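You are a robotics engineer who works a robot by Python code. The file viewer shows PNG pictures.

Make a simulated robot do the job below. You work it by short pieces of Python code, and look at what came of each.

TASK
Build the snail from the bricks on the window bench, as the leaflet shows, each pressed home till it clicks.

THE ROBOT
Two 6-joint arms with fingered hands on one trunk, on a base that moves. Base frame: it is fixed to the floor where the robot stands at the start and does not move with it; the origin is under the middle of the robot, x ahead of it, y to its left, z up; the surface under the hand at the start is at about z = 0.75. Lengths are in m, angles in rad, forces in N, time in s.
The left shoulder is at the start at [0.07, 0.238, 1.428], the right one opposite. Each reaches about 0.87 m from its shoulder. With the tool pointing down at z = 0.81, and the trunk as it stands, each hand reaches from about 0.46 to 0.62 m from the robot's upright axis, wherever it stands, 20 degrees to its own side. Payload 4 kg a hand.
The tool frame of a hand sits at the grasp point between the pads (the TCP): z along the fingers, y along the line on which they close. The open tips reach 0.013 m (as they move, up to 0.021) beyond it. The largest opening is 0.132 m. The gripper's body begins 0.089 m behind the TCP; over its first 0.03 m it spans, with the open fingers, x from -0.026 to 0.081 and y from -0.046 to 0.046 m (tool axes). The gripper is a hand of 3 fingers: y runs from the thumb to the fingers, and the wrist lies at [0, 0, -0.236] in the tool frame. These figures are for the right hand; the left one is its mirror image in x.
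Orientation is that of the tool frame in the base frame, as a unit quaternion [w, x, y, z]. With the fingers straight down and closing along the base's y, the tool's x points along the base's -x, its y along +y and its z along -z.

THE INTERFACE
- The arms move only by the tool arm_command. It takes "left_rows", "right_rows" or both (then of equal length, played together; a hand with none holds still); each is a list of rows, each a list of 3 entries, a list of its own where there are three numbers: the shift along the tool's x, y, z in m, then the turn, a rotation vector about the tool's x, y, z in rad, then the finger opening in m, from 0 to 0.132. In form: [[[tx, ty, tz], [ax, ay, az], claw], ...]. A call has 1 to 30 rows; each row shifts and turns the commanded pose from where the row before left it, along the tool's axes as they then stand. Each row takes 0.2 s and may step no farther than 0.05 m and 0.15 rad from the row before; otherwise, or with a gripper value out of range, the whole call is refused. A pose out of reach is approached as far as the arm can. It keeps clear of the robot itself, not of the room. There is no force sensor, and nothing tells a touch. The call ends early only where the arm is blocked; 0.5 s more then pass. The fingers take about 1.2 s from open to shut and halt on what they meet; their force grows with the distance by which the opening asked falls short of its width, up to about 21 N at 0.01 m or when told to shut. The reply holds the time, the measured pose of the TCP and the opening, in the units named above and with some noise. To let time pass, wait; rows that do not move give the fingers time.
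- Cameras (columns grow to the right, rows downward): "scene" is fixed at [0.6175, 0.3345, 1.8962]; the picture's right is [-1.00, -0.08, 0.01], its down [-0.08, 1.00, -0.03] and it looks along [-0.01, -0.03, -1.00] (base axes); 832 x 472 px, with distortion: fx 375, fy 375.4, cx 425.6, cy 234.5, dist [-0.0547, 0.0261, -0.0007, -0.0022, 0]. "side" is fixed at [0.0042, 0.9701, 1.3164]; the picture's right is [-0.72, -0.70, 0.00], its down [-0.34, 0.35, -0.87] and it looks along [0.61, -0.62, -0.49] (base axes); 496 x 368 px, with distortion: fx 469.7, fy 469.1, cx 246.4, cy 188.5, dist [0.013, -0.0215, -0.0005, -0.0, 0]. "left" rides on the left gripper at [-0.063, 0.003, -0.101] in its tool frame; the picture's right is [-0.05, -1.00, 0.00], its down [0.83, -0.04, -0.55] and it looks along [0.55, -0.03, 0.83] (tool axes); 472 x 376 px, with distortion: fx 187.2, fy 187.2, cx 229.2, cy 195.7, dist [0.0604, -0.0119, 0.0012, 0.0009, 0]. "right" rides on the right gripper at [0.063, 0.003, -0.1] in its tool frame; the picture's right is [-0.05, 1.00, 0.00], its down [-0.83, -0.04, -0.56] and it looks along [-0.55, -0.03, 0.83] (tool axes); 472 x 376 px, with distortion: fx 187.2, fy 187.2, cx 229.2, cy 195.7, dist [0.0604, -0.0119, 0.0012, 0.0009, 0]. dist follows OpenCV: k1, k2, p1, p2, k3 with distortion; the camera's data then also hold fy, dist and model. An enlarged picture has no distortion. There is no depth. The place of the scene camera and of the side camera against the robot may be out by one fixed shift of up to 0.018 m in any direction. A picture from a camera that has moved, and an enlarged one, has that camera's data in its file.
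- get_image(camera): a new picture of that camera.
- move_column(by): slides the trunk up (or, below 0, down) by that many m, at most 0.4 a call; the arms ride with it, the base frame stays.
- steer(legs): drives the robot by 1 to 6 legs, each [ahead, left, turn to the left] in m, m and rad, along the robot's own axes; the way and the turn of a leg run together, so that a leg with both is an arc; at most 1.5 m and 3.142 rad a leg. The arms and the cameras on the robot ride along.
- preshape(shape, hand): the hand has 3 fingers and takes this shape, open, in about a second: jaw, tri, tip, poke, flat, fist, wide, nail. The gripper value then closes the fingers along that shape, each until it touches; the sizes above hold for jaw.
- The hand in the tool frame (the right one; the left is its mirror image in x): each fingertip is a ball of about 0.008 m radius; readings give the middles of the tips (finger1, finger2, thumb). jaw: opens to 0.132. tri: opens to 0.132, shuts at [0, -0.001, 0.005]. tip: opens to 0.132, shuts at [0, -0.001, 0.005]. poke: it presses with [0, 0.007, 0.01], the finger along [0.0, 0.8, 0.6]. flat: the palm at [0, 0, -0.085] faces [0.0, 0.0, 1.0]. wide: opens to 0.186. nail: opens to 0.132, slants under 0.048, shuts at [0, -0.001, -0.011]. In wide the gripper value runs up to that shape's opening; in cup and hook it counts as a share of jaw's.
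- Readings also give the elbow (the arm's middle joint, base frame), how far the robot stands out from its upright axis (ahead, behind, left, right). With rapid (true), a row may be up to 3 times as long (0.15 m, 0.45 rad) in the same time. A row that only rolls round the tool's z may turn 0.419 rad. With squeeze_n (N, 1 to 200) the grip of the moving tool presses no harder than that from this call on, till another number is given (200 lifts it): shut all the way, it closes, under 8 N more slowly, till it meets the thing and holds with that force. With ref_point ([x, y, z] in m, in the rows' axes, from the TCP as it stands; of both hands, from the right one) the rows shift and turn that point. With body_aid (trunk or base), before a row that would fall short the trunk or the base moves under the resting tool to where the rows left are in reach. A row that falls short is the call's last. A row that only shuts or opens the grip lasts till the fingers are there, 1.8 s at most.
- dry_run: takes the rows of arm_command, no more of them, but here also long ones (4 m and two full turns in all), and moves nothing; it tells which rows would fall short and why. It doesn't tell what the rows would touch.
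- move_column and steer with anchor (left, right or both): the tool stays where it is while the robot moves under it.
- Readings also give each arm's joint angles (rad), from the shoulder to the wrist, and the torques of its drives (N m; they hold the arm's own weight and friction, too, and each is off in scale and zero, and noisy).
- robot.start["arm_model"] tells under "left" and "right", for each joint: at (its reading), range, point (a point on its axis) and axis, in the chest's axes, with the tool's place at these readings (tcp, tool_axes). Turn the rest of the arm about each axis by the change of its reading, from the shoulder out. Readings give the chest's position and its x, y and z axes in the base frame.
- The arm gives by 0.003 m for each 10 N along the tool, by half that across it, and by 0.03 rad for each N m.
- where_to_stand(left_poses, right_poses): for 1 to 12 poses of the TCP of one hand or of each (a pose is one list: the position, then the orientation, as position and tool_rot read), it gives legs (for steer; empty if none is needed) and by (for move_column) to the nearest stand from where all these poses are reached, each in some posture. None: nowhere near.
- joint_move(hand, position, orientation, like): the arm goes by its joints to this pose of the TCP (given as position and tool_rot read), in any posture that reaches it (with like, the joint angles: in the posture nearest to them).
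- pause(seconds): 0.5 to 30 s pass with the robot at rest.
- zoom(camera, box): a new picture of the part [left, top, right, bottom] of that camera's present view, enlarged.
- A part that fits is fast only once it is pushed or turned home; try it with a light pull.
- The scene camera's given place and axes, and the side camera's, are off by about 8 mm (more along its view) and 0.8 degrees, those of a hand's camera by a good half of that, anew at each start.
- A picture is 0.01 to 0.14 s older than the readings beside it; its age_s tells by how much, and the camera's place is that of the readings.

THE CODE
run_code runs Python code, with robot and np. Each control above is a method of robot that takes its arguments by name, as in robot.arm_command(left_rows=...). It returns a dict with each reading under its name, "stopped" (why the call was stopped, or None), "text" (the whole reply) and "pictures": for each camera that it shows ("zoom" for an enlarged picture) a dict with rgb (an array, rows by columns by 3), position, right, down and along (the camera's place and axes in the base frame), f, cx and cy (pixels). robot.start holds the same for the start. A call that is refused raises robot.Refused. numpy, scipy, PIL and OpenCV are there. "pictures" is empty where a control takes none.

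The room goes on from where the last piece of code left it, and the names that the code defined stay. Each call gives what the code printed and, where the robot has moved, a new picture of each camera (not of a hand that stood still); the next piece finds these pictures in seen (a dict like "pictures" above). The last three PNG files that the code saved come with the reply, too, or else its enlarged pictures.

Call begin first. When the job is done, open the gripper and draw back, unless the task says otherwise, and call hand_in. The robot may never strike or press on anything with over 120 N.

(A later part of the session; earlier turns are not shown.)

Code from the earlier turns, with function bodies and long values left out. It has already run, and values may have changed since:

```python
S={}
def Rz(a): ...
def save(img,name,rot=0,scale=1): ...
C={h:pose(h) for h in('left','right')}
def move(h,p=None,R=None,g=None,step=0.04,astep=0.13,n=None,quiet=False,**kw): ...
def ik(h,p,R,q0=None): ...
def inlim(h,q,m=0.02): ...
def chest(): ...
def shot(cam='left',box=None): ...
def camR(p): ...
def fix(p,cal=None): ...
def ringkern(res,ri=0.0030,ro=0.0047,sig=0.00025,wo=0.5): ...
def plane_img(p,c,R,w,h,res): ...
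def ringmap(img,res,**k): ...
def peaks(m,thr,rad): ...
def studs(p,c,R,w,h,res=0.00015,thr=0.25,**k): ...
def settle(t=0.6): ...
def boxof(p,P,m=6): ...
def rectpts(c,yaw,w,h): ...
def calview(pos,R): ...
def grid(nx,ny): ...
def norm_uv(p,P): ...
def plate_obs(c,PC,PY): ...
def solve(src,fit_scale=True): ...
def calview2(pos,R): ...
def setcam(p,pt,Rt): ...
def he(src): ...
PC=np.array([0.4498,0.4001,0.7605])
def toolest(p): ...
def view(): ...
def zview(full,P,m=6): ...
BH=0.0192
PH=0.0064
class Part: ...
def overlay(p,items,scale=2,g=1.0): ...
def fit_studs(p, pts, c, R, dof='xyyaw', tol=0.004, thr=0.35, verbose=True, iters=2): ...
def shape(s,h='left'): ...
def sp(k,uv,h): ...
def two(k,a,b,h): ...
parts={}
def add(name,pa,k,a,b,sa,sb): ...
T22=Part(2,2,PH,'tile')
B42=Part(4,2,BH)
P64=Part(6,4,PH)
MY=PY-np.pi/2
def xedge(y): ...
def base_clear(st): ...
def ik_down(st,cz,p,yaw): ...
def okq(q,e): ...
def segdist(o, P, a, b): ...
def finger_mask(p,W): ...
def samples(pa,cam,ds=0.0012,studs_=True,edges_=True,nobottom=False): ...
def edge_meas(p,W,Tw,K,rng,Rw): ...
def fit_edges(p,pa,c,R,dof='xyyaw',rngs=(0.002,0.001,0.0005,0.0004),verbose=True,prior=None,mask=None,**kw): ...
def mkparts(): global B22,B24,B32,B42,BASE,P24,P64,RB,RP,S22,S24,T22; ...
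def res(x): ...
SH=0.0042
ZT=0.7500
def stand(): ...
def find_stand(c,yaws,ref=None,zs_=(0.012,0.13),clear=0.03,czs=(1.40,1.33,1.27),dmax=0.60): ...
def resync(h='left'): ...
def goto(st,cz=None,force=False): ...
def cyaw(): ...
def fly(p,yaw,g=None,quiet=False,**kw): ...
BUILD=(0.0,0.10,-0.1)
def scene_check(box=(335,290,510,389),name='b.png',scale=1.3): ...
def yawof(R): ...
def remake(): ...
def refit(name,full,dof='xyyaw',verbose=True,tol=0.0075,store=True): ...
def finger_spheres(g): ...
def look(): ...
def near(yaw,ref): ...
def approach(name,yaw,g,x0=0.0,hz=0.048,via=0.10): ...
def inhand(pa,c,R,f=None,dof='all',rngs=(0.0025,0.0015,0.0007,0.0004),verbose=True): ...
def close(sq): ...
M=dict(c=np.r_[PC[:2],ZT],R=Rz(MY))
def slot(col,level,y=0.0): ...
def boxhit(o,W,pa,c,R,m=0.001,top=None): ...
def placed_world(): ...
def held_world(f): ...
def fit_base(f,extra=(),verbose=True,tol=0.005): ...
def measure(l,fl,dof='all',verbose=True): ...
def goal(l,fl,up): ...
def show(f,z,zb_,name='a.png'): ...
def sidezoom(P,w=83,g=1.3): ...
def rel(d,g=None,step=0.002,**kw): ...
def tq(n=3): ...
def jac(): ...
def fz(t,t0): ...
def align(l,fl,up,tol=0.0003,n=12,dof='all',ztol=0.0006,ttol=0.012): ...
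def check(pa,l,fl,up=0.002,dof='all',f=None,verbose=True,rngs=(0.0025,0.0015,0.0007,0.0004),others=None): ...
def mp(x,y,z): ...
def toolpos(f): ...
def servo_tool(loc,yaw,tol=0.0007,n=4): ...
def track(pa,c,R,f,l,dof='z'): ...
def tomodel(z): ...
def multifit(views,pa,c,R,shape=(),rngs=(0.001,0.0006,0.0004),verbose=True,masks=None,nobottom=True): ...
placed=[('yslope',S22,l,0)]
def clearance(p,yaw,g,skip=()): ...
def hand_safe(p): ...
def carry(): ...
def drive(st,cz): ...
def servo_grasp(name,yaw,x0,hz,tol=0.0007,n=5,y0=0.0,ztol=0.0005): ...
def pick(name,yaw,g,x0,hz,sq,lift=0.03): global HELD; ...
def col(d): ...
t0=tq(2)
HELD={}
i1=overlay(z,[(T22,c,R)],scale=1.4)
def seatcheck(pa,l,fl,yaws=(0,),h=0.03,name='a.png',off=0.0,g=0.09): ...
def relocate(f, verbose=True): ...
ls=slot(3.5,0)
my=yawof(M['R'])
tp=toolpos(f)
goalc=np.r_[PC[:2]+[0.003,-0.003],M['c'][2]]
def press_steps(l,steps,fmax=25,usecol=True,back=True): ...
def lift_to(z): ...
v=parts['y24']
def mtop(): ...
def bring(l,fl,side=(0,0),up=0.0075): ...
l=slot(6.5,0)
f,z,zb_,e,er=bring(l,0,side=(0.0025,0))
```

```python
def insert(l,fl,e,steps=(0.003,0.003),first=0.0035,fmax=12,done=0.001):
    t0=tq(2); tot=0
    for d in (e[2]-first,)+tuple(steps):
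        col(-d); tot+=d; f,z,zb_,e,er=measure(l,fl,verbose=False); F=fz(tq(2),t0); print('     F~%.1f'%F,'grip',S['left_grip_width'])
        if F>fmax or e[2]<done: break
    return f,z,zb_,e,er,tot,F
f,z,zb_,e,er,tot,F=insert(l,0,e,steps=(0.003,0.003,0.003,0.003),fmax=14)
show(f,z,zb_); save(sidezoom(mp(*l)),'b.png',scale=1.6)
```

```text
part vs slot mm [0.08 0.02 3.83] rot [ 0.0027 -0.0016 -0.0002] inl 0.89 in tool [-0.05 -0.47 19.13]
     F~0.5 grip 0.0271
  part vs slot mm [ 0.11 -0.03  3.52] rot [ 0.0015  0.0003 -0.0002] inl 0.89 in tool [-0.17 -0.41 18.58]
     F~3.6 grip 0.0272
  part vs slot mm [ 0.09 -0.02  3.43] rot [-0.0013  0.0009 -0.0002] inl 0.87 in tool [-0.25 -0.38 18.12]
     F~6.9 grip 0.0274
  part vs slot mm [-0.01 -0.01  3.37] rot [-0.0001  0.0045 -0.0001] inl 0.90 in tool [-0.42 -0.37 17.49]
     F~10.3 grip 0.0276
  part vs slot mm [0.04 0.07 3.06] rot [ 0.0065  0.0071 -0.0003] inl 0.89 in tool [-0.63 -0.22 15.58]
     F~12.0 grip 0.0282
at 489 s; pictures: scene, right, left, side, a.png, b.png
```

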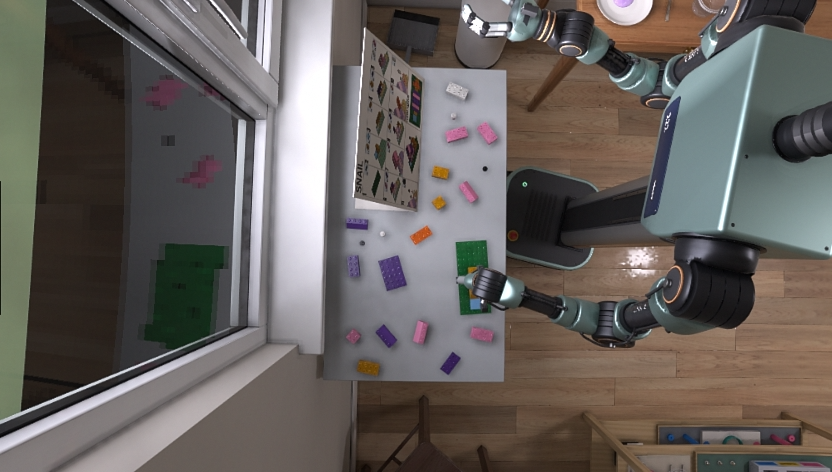

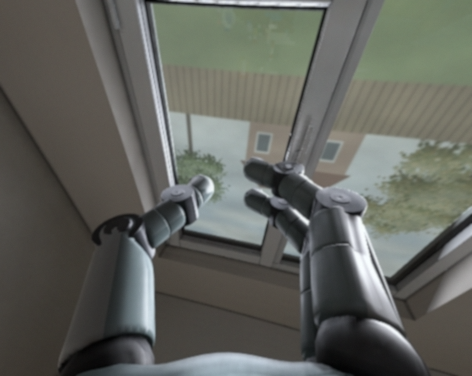

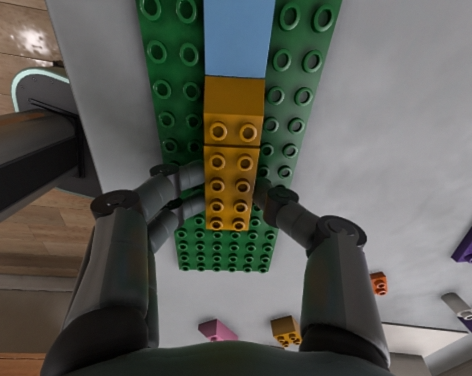

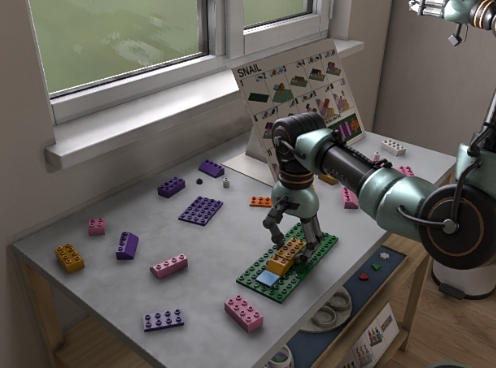

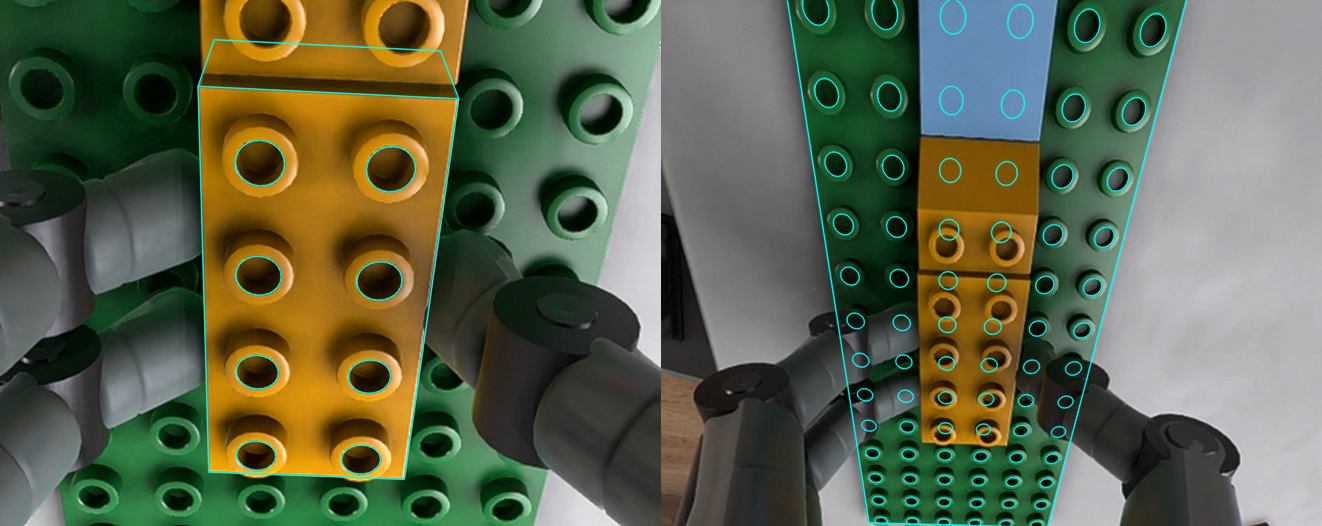

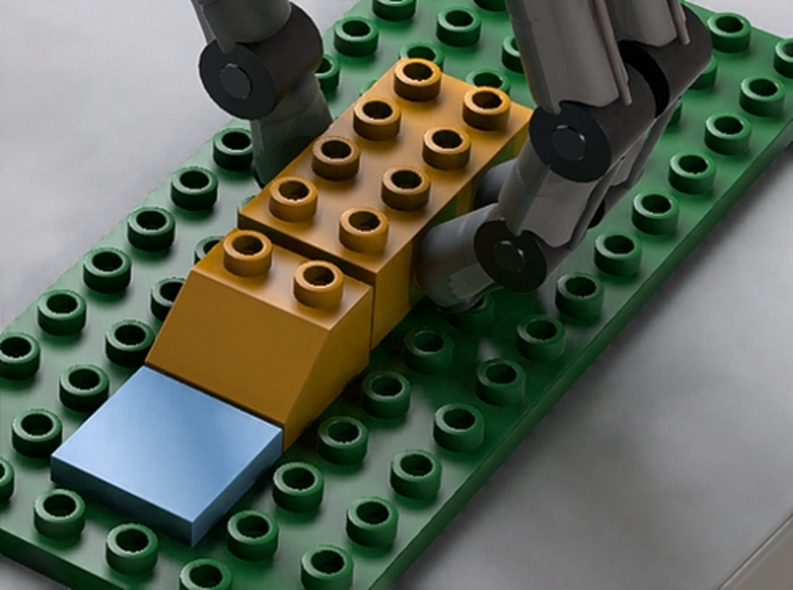

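```python
def release(F,g,l,up=0.03):
    global HELD
    if F>2: col((F-1.5)/1400)
    move('left',g=g,quiet=True); settle(0.5); HELD={}
    col(0.012); f=look()
    rel([0,0,up],step=0.012); look()
def press(l,top,dyaw,fmax,xy=(0,0),steps=None):
    # top: height of the pressed surface above the slot
    my=yawof(M['R']); yw=near(my+dyaw,cyaw())
    if abs(S['left_joint angles'][6]+yw-cyaw())>2.85: yw-=2*np.pi*np.sign(S['left_joint angles'][6]+yw-cyaw())
    off=np.r_[xy,0]-Rz(dyaw)@[0,0.001,0]
    zs_=max(mtop(),l[2]+top)+0.034
    lift_to(ZT+zs_); loc=l+off
    fly(mp(loc[0],loc[1],zs_),yw,g=0.0,quiet=True,squeeze_n=200); settle(1.5)
    f=look(); fit_base(f,verbose=False)
    f=servo_tool(loc+[0,0,top+0.0135+0.004],yw); print('  press from',np.round((toolpos(f)-l)*1000,1))
    press_steps(l,steps or [0.008]+[0.004]*9,fmax=fmax)
    rel([0,0,zs_-toolpos(look())[2]],step=0.012); look()
def done(name,l,fl):
    placed.append((name,parts[name]['pa'],l,fl)); parts.pop(name)
release(F,0.046,l)
done('y24',l,0)
press(l,BH+SH+0.003,np.pi,32)
mv=seatcheck(B42,l,0,(np.pi/2,-np.pi/2),h=0.042,off=0.015)
save(sidezoom(mp(*l)),'b.png',scale=1.6)
```

```text
press from [ 0.   0.8 43.7]
  down 8 tool [ 0.4  0.1 37.3] F~2.7 tipz [3.8, 3.9, 1.5] 
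  down 12 tool [ 0.3  0.4 36.6] F~8.8 tipz [2.9, 3.7, 1.4] 
  down 16 tool [ 0.7  1.1 35.9] F~12.7 tipz [2.7, 3.1, 1.4] 
  down 20 tool [ 0.4  1.  33.3] F~14.9 tipz [2.7, 3.1, 1.2] 
  down 24 tool [ 0.3  1.  33.1] F~21.6 tipz [2.7, 3.1, 1.2] 
  down 28 tool [ 0.3  1.  32.9] F~25.5 tipz [2.7, 3.1, 1.2] 
  down 32 tool [ 0.3  1.  32.7] F~31.4 tipz [2.7, 3.1, -0.2] 
COLUMN the arm was blocked; the commanded pose is now the measured one
  down 36 tool [ 0.2  0.9 34.8] F~7.4 tipz [2.7, 4.2, 0.8] the arm was blocked; the commanded pose is now the measured one
  seat: offset mm [-0.   -0.    0.43] rot [0.0046 0.0017 0.    ] inl 0.96
  seat: offset mm [ 0.   -0.    0.17] rot [-0.0068 -0.0067  0.    ] inl 0.92
  multi [-0.03 -0.13  0.48] [-0.0026 -0.0004 -0.0005] 0.058
at 546 s; pictures: scene, right, left, side, a.png, b.png
```

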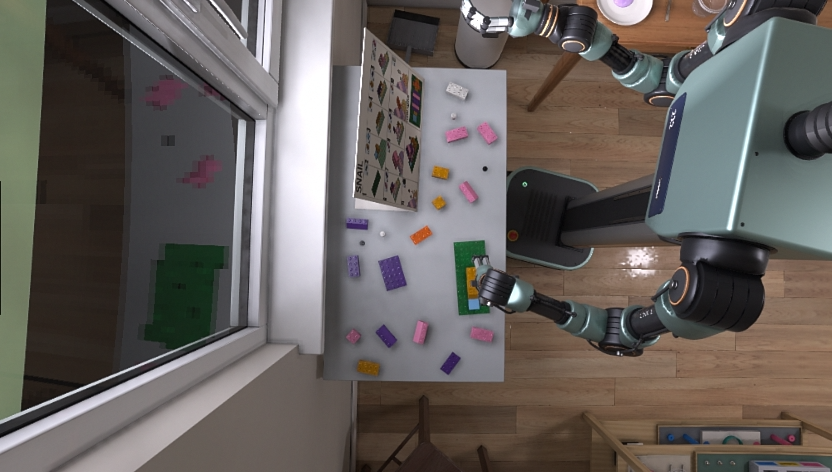

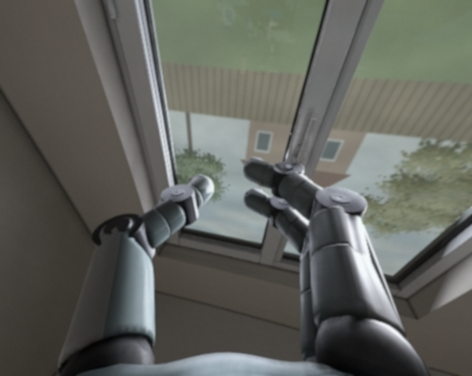

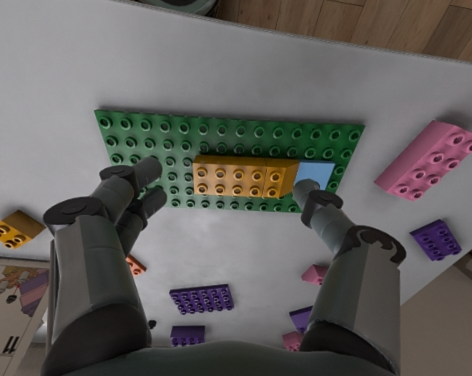

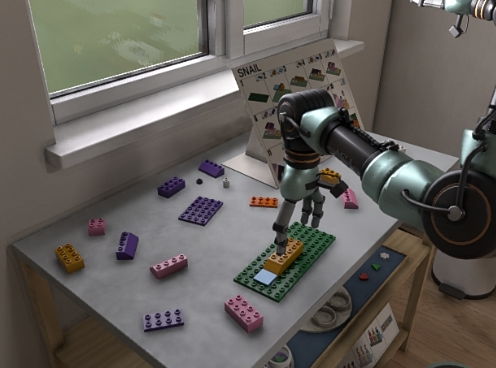

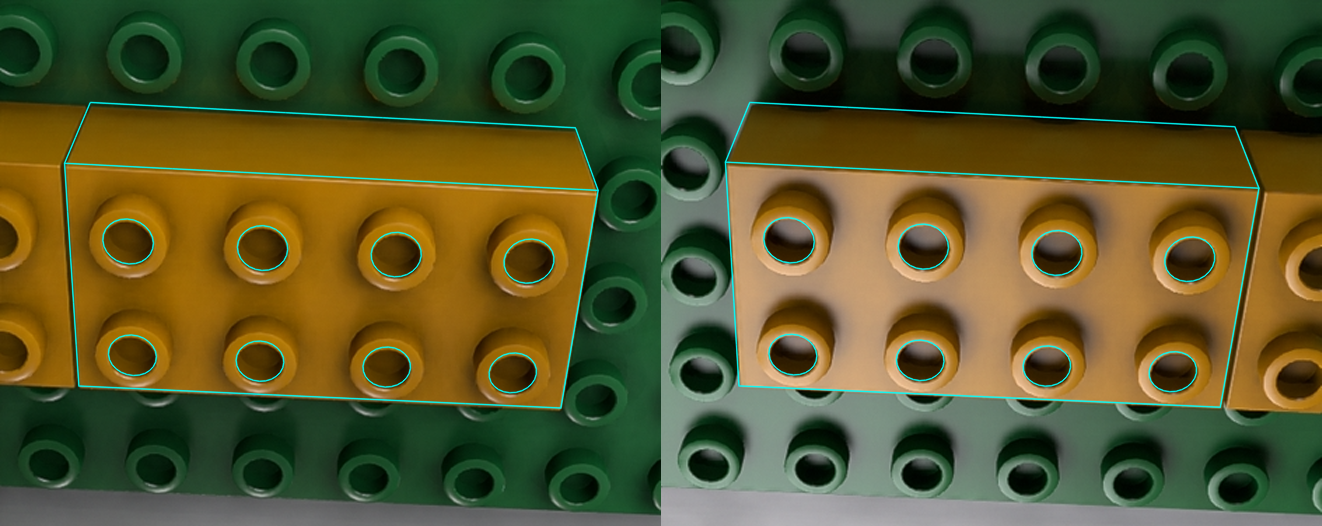

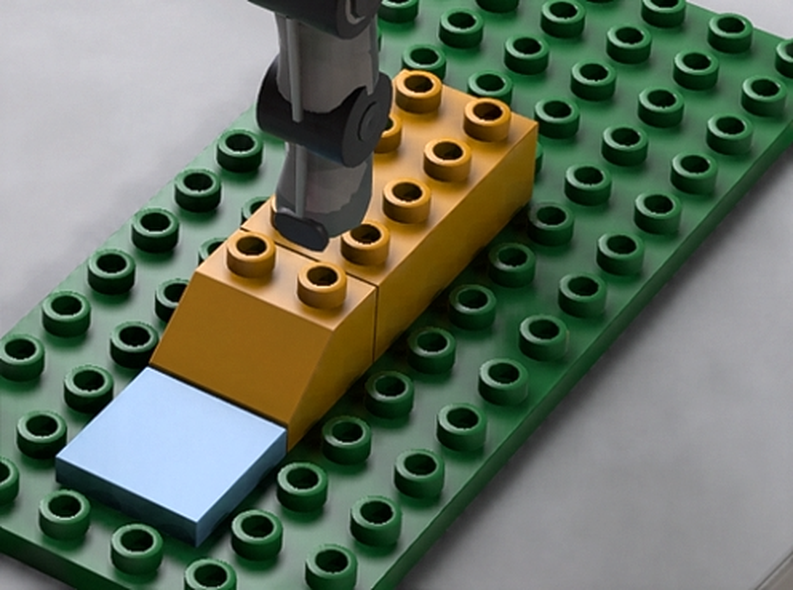

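```python
print(M['c'],yawof(M['R']))
def prep(name,yaws,**k):
    v=parts[name]; o=find_stand(v['c'],yaws,**k); print(name,o); st,cz,yaw,q=o
    drive(tuple(st),cz)
    if v['pa'].kind!='slope': v['yaw']=yaw
    return yaw
lift_to(0.86)
v=parts['y24far']; yaw=prep('y24far',[v['yaw']-np.pi])
pick('y24far',yaw,0.048,0.0,0.019,15)
```

```text
[0.459  0.3975 0.7495] -1.4009657481318547
y24far (array([ 0.02,  0.44, -0.7 ]), 1.27, np.float64(-3.265134983607489), array([ 0.2046,  0.9061,  0.    ,  0.8977,  0.9101, -1.3545, -1.5211]))
stand (0.02, 0.4434, -0.7) chest z 1.3125 hand [0.5749 0.4206 0.8986] clear 0.037
  y24far inl 0.92 [0.7431 0.6976 0.75  ] yaw 3.0167 shift mm [-1.5  1.7  0. ] dyaw -0.001
  y24far inl 0.86 [0.7432 0.6968 0.75  ] yaw 3.0188 shift mm [ 0.1 -0.8  0. ] dyaw 0.002
  clearance [(34.3, 'pslope_a'), (46.0, 'spare_k22')]
  grasp err [-0.    0.31 -4.67] dyaw -0.002 inl 0.96 z 0.7500
  grasp err [-0.51 -0.95 -0.23] dyaw 0.004 inl 0.95 z 0.7503
  grasp err [-0.12  0.36 -0.23] dyaw 0.004 inl 0.95 z 0.7495
  grip 0.0266 [[-0.0116, 0.0234, 0.0061], [0.0117, 0.0226, 0.0055], [0.0002, -0.0205, 0.0045]]
  in hand: inl 0.92 c(tool mm) [ 0.07  0.57 18.77] tilt(world) [ 0.02   -0.0021] yaw-hand 0.0126 z 0.7500
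  in hand: inl 0.95 c(tool mm) [ 0.09  0.49 18.88] tilt(world) [ 0.0248 -0.0002] yaw-hand 0.0120 z 0.7805
  grip 0.0265
at 569 s; pictures: scene, right, left, side, a.png
```

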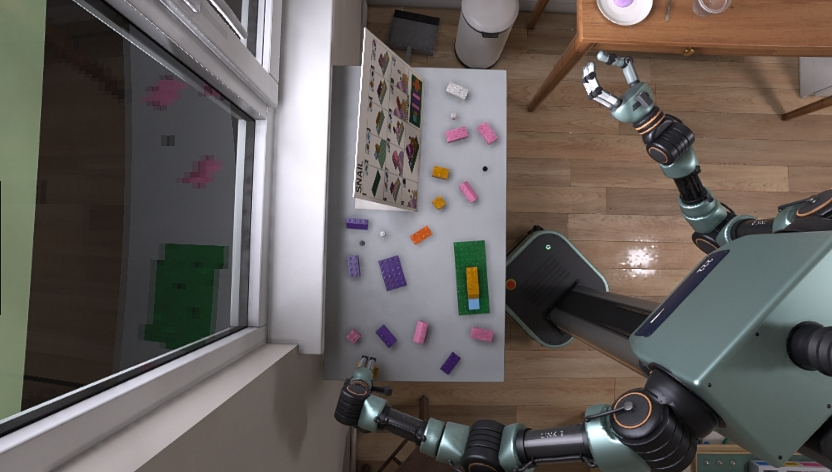

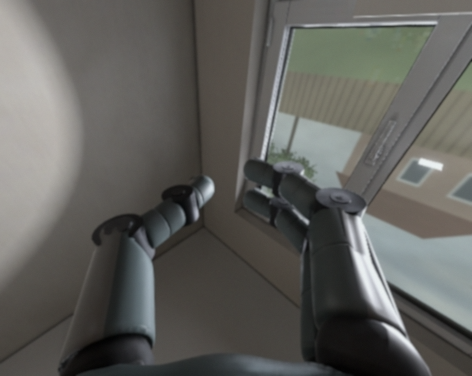

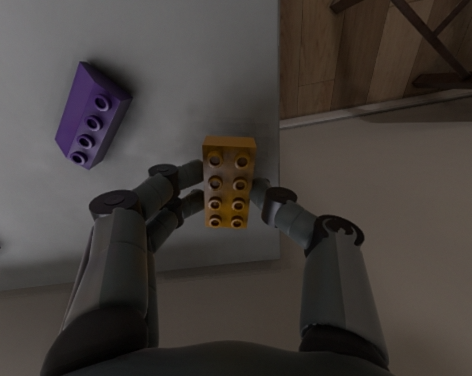

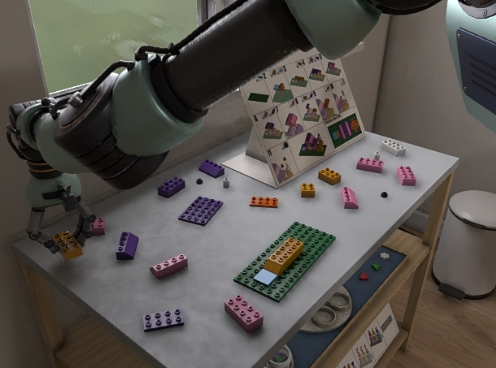

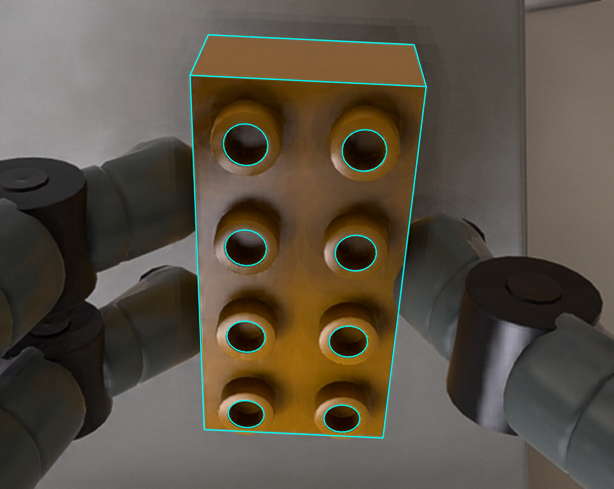

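```python
def carry():
    x,y,h=stand(); p=C['left'][0]; cz=S['chest position'][2]
    if cz<1.39:
        col(min(1.40-cz,max(0.91-p[2],0.0)+0.02)); p=C['left'][0]
    if p[2]<0.885: fly([p[0],p[1],0.89],cyaw(),quiet=True)
    q=Rz(h)@[0.44,0.34,0]+[x,y,0.90]
    fly(q,h-1.35,quiet=True)
def home(): drive(BUILD,1.40)
home()
DZ=0.00045
l=slot(10.5,0)
f,z,zb_,e,er=bring(l,0,side=(0.0025,0))
assert np.abs(e[:2]).max()<0.0004
f,z,zb_,e,er,tot,F=insert(l,0,e,steps=(0.003,0.003),fmax=6)
show(f,z,zb_)
```

```text
stand (0.0032, 0.1011, -0.097) chest z 1.3953 hand [0.4775 0.3936 0.8997] clear 0.111
  base: 26/27 rms 0.067 [0.459  0.3965 0.7489] yaw -1.4029 tilt [-0.0025 -0.0016]
  part vs slot mm [ 3.65 -0.27 41.67] rot [ 0.011  -0.0152  0.0084] inl 0.91 in tool [-0.17  0.19 18.59]
  part vs slot mm [ 1.95 -0.94 28.03] rot [ 0.002   0.0035 -0.0009] inl 0.92 in tool [-0.16  0.21 18.59]
  base: 22/22 rms 0.085 [0.4581 0.3977 0.7502] yaw -1.4023 tilt [-0.003  -0.0013]
  part vs slot mm [1.8  0.89 8.97] rot [ 0.0031 -0.0052 -0.0012] inl 0.91 in tool [-0.15  0.25 18.62]
  part vs slot mm [-0.14  0.8   7.  ] rot [ 0.0015 -0.0045 -0.0002] inl 0.91 in tool [-0.16  0.24 18.62]
  part vs slot mm [-0.03  0.15  7.85] rot [ 0.0019 -0.0048 -0.0007] inl 0.91 in tool [-0.16  0.23 18.62]
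  part vs slot mm [-0.34 -0.14  3.47] rot [ 0.0017 -0.0006  0.001 ] inl 0.93 in tool [-0.1   0.24 18.6 ]
     F~0.6 grip 0.0271
  part vs slot mm [-0.36 -0.1   3.07] rot [0.0028 0.0036 0.0007] inl 0.93 in tool [ 0.02  0.12 18.16]
     F~3.3 grip 0.0273
  part vs slot mm [-0.37 -0.1   2.87] rot [0.005  0.0042 0.0001] inl 0.93 in tool [ 0.08 -0.17 17.61]
     F~5.8 grip 0.0282
at 595 s; pictures: scene, right, left, side, a.png
```

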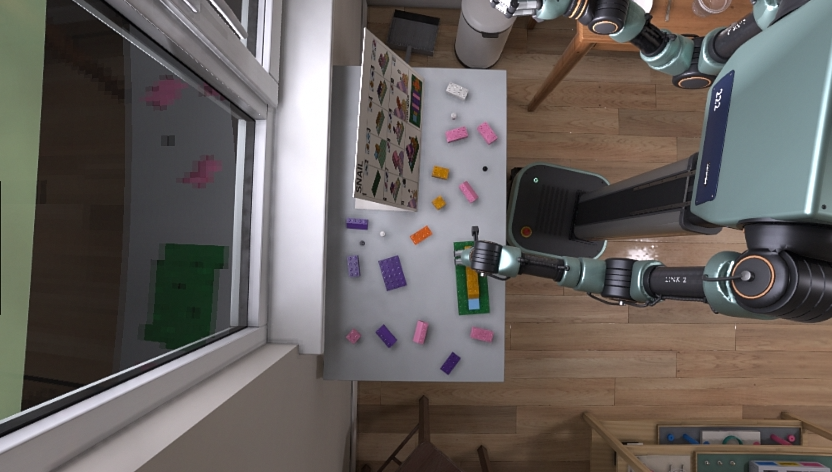

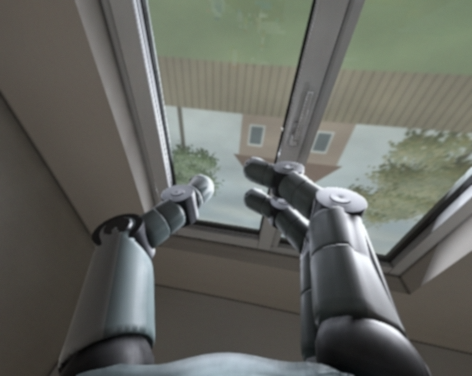

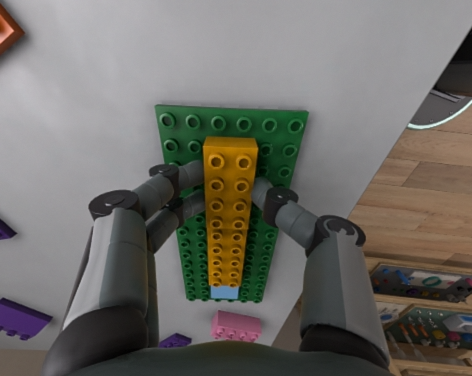

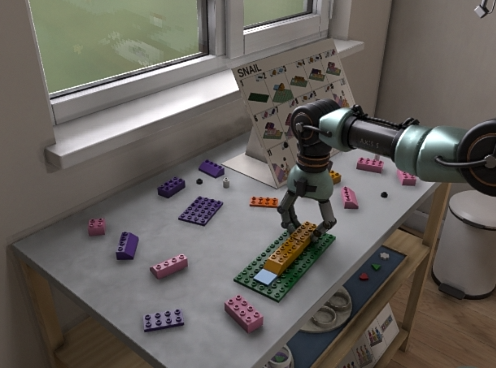

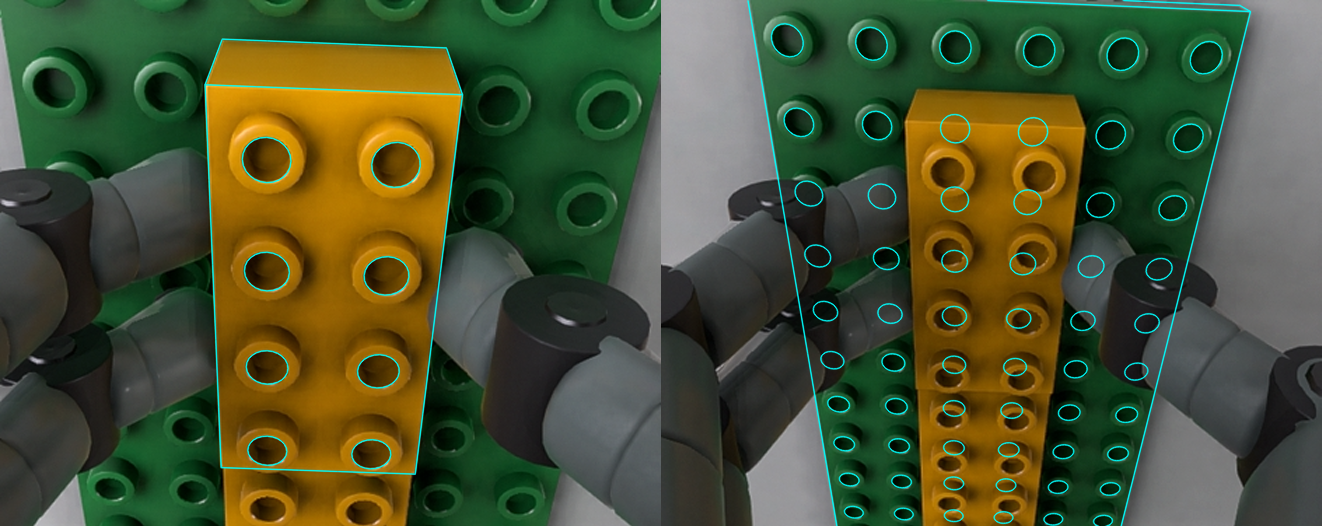

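```python
release(F,0.046,l)
done('y24far',l,0)
press(l,BH+SH+0.003,0,23)
mv=seatcheck(B42,l,0,(np.pi/2,-np.pi/2),h=0.042,off=0.015)
lift_to(0.86); print(M['c'],yawof(M['R']))
save(sidezoom(mp(0.03,0,0.02),w=100),'b.png',scale=1.6)
```

```text
press from [ 0.  -0.5 43.9]
  down 8 tool [-0.  -0.8 37.6] F~2.1 tipz [4.2, 4.3, 2.2] 
  down 12 tool [ 0.1  0.6 36.7] F~6.6 tipz [3.8, 3.1, 2.2] 
  down 16 tool [ 0.4  1.7 35.1] F~11.4 tipz [3.8, 3.1, 1.1] 
  down 20 tool [ 0.2  2.3 34.1] F~15.9 tipz [3.5, 2.6, 1.1] 
  down 24 tool [ 0.2  2.5 33.6] F~19.5 tipz [2.1, 1.7, 1.1] 
  down 28 tool [ 0.3  1.8 31.6] F~21.0 tipz [1.1, 0.3, 0.1] 
  down 32 tool [ 0.5  1.2 31.1] F~24.5 tipz [1.1, 0.3, 0.7] 
  seat: offset mm [-0.   -0.    0.53] rot [0.0039 0.0048 0.    ] inl 0.93
  seat: offset mm [ 0.   -0.    0.08] rot [-0.0095 -0.0073  0.    ] inl 0.89
  multi [ 0.06 -0.16  0.55] [-0.004  -0.0017 -0.0007] 0.074
[0.4592 0.3966 0.7489] -1.4010301070766624
at 663 s; pictures: scene, right, left, side, a.png, b.png
```

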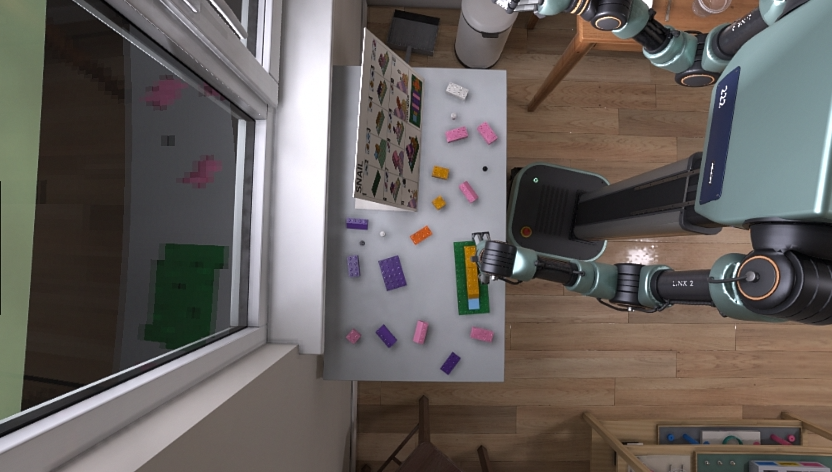

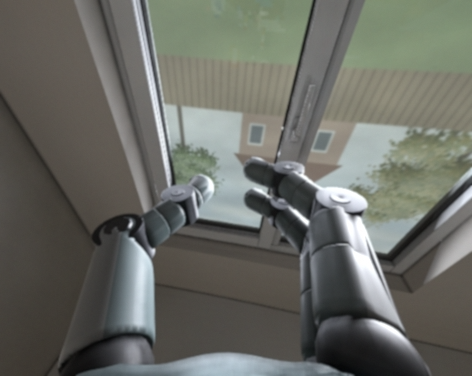

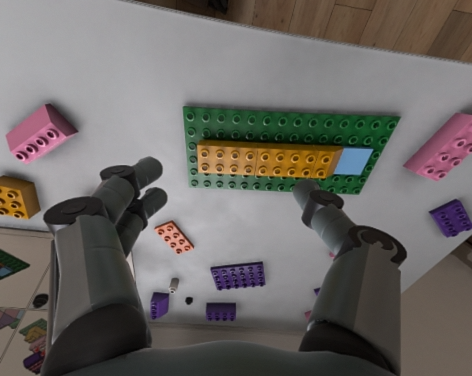

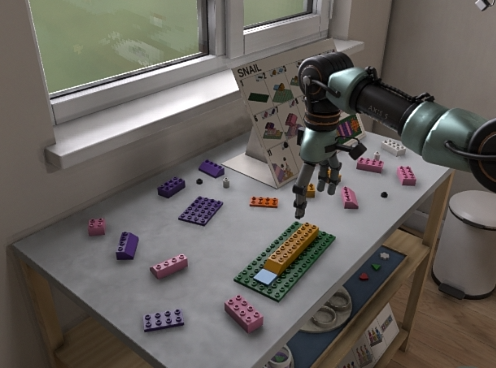

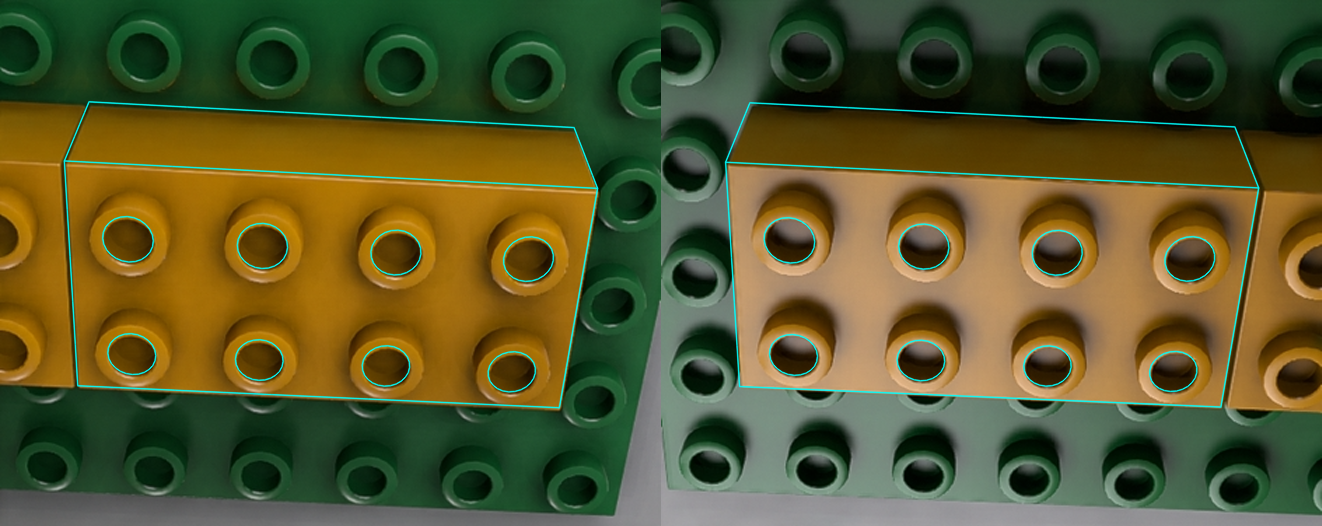

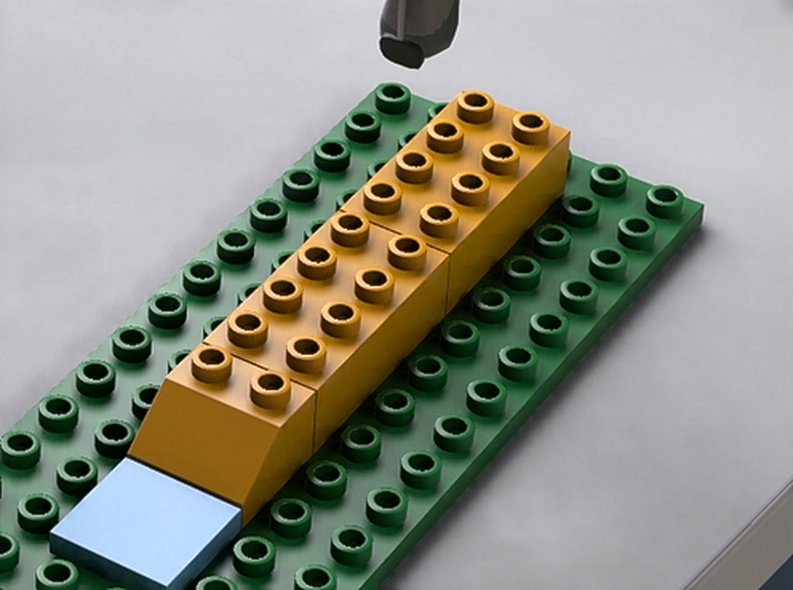

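```python
v=parts['p46']; print(v['c'],v['yaw'])
for yw in(v['yaw']-np.pi,v['yaw']-2*np.pi): print(yw,clearance(v['c']+[0,0,0.013],yw,0.085,('p46',)))
yaw=prep('p46',[v['yaw']-np.pi])
fly(v['c']+[0,0,0.09],yaw,quiet=True); shape('nail')
for g in(0.085,0.078,0.072,0.068,0.064,0.060,0.056,0.052,0.048):
    move('left',g=g,quiet=True,squeeze_n=200); settle(0.6); print(g,S['left_grip_width'],S['left_fingertips'])
move('left',g=0.072,quiet=True)
f=look(); z,c,R,inl=refit('p46',f); save(overlay(z,[(P64,c,R)],scale=1.3),'a.png')
```

```text
[0.6996 0.4025 0.7502] 1.9329430733642203
-1.2086495802255728 [(29.2, 'spare_p24'), (60.7, 'orange')]
-4.350242233815366 [(32.0, 'spare_p24'), (51.1, 'orange')]
p46 (array([ 0.08,  0.12, -0.1 ]), 1.27, np.float64(-1.2086495802255728), array([ 0.6214,  0.1989,  0.    ,  0.9188,  0.1625, -1.5529,  0.3418]))
stand (0.0792, 0.1174, -0.095) chest z 1.3114 hand [0.5512 0.4173 0.9002] clear 0.034
0.085 0.0842 [[-0.0117, 0.0499, 0.0049], [0.0119, 0.0502, 0.0065], [0.0005, -0.0505, 0.0033]]
0.078 0.0778 [[-0.012, 0.0456, 0.0046], [0.0123, 0.0473, 0.0049], [-0.0002, -0.048, 0.0039]]
0.072 0.0719 [[-0.012, 0.0438, 0.0044], [0.0118, 0.0428, 0.0049], [0.0007, -0.0453, 0.0048]]
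0.068 0.0695 [[-0.0117, 0.0377, 0.0034], [0.0116, 0.0382, 0.0041], [0.0005, -0.0378, 0.0032]]
0.064 0.0652 [[-0.0123, 0.0368, 0.0001], [0.0113, 0.0357, 0.0011], [-0.0005, -0.0373, -0.0003]]
0.06 0.0596 [[-0.0125, 0.0376, -0.0024], [0.0119, 0.0368, -0.0028], [0.0, -0.0388, -0.0039]]
0.056 0.055 [[-0.0123, 0.034, -0.0049], [0.0114, 0.035, -0.0051], [0.0, -0.0349, -0.0066]]
0.052 0.053 [[-0.0125, 0.0312, -0.0061], [0.0121, 0.0306, -0.0061], [0.0006, -0.0311, -0.0093]]
0.048 0.0488 [[-0.0119, 0.0326, -0.0109], [0.0121, 0.0315, -0.0106], [0.0005, -0.0337, -0.0122]]
  p46 inl 0.92 [0.7014 0.4075 0.75  ] yaw -1.1841 shift mm [ 1.9  5.  -0.2] dyaw 0.025
at 688 s; pictures: scene, right, left, side, a.png
```

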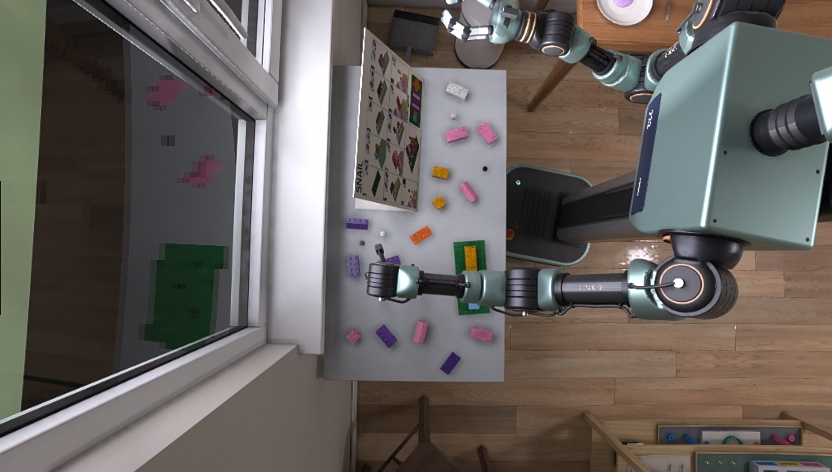

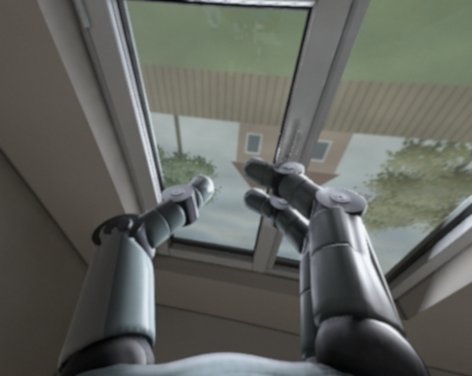

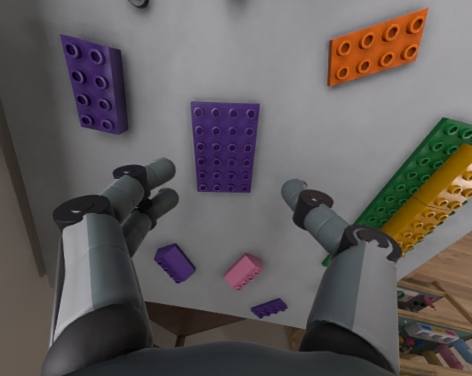

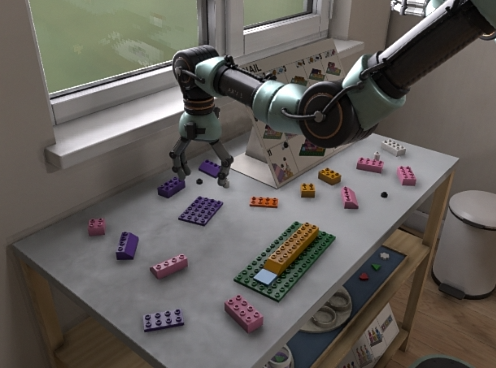

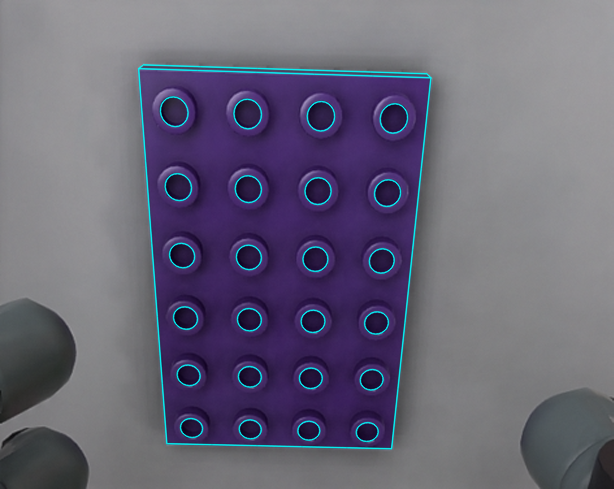

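```python
name='p46'; v=parts[name]; yaw=v['yaw']
yaw=approach(name,yaw,0.072)
fly(v['c']+[0,0,0.021],yaw,step=0.012,quiet=True)
yaw,c,R=servo_grasp(name,yaw,0,0.018,ztol=0.001)
t0=tq(2); col(-0.011); f=look(); z,c,R,inl=refit(name,f,'xyzyaw',verbose=False,store=False); print(np.round(Rz(yaw).T@(f['pt']-c)*1000,2),S['left_fingertips'],'F~%.1f'%fz(tq(2),t0))
close(6)
f,z,c,R,ct,Rt,inl=inhand(P64,c,R); print('F~%.1f'%fz(tq(2),t0)); i1=overlay(zview(f,P64.hull()@R.T+c,m=20),[(P64,c,R)],scale=1.4)
save(i1,'a.png'); save(sidezoom(c),'b.png',scale=1.6)
```

```text
p46 inl 0.52 [0.7019 0.4064 0.75  ] yaw -1.1832 shift mm [ 0.5 -1.2  0. ] dyaw 0.001
Traceback (most recent call last):
  File "code70", line 3, in <module>
    yaw=approach(name,yaw,0.072)
  File "code34", line 8, in approach
    if inl<0.55: save(overlay(z,[(v['pa'],c,R)]),'a.png'); raise Exception('part not found')
                                                           ^^^^^^^^^^^^^^^^^^^^^^^^^^^^^^^^^
Exception: part not found
at 690 s; pictures: scene, left, side, a.png
```

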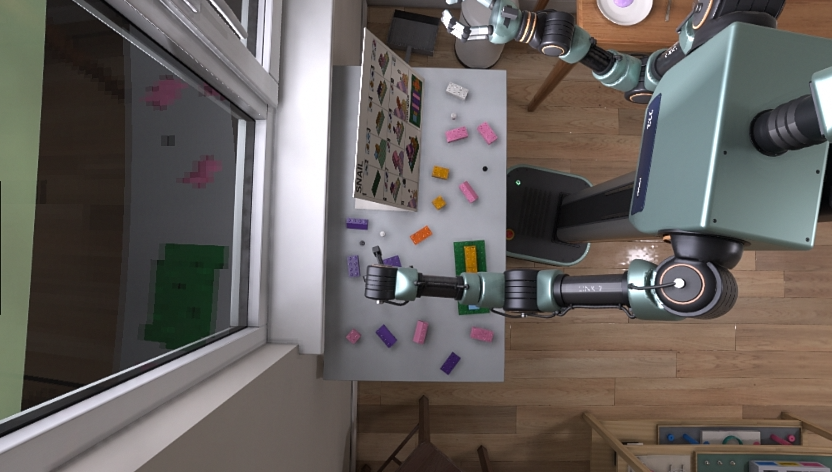

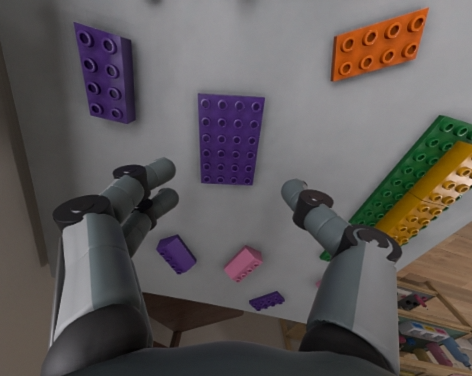

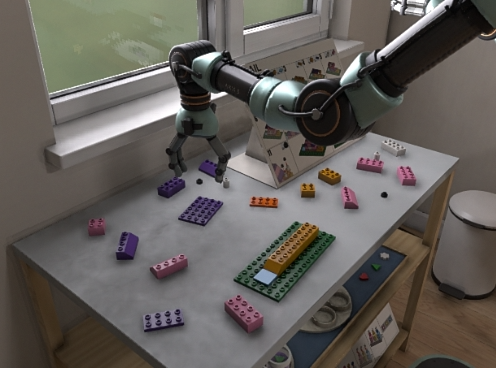

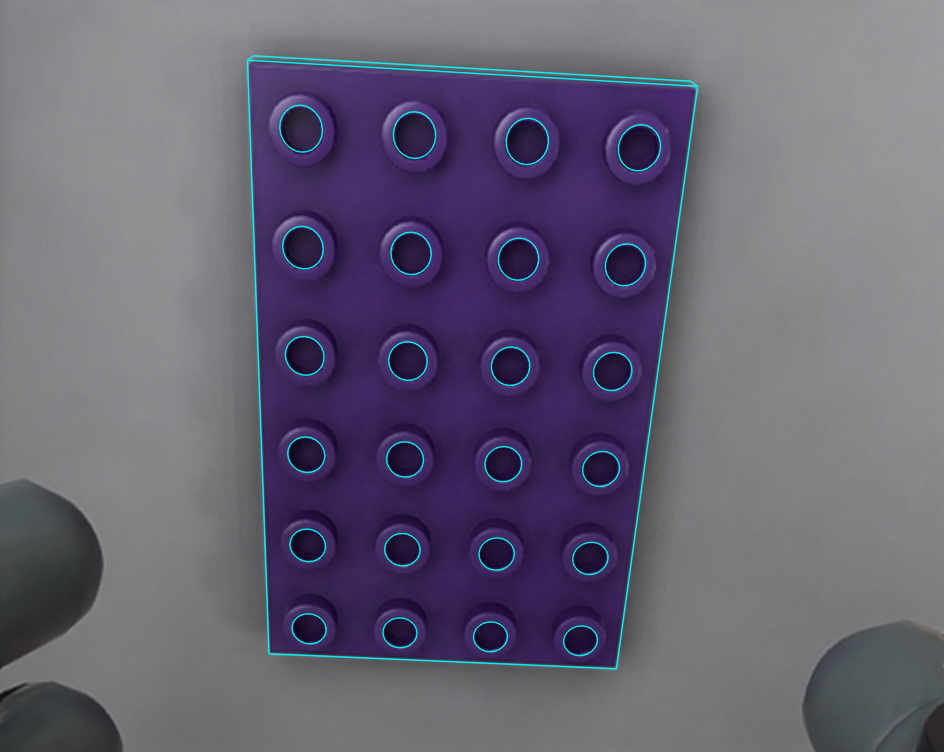

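```python
def refit(name,full,dof='xyyaw',verbose=True,tol=0.0075,store=True):
    v=parts[name]; pa=v['pa']; c=np.r_[v['c'][:2],ZT]; R=Rz(v['yaw'])
    z=zview(full,pa.hull()@R.T+c,m=10); rngs=(0.005,0.003,0.002,0.001,0.0005,0.0004)
    if len(pa.studs):
        o=fit_studs(z,pa.studs,c,R,'xyyaw',tol=tol,verbose=False,thr=0.4)
        if o: c,R=o[:2]; rngs=(0.0012,0.0007,0.0004)
    if pa.kind=='round': dof=dof.replace('yaw','')
    c,R,inl=fit_edges(z,pa,c,R,dof,rngs=rngs,verbose=False)
    if inl<0.7 and dof=='xyyaw':
        c2,R2,i2=fit_edges(z,pa,c,R,'xyzyaw',rngs=(0.0007,0.0004),verbose=False)
        if abs(c2[2]-ZT)<0.003 and i2>inl: c,R,inl=c2,R2,i2
    if verbose: print(' ',name,'inl %.2f'%inl,c,'yaw %.4f'%yawof(R),'shift mm',np.round((c-v['c'])*1000,1),'dyaw %.3f'%((yawof(R)-v['yaw']+np.pi)%(2*np.pi)-np.pi))
    if store and inl>0.55: v.update(c=np.r_[c[:2],ZT],yaw=yawof(R))
    return z,c,R,inl
yaw=approach(name,yaw,0.072)
fly(v['c']+[0,0,0.021],yaw,step=0.012,quiet=True)
yaw,c,R=servo_grasp(name,yaw,0,0.018,ztol=0.001)
t0=tq(2); col(-0.011); f=look(); z,c,R,inl=refit(name,f,'xyzyaw',verbose=False,store=False); print(np.round(Rz(yaw).T@(f['pt']-c)*1000,2),S['left_fingertips'],'F~%.1f'%fz(tq(2),t0))
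close(6)
f,z,c,R,ct,Rt,inl=inhand(P64,c,R); print('F~%.1f'%fz(tq(2),t0)); i1=overlay(zview(f,P64.hull()@R.T+c,m=20),[(P64,c,R)],scale=1.4)
save(i1,'a.png'); save(sidezoom(c),'b.png',scale=1.6)
```

```text
p46 inl 0.93 [0.7016 0.4066 0.75  ] yaw -1.1835 shift mm [ 0.2 -1.   0. ] dyaw 0.001
  p46 inl 0.96 [0.7004 0.4068 0.749 ] yaw -1.1828 shift mm [-1.2  0.2 -1. ] dyaw 0.001
  grasp err [ 0.38  0.31 -3.1 ] dyaw 0.001 inl 0.95 z 0.7495
  grasp err [-0.29  0.55  0.69] dyaw 0.001 inl 0.95 z 0.7490
[ 0.41  1.65 14.5 ] [[-0.0119, 0.0429, 0.0045], [0.0116, 0.0417, 0.0045], [0.0002, -0.045, 0.0037]] F~9.1
  grip 0.0565 [[-0.0112, 0.0338, -0.0071], [0.0126, 0.0334, -0.0059], [-0.0004, -0.0369, -0.0038]]
  in hand: inl 0.94 c(tool mm) [ 0.66 -0.87  7.06] tilt(world) [-0.0001 -0.0013] yaw-hand -0.0016 z 0.7496
F~1.2
at 701 s; pictures: scene, right, left, side, a.png, b.png
```

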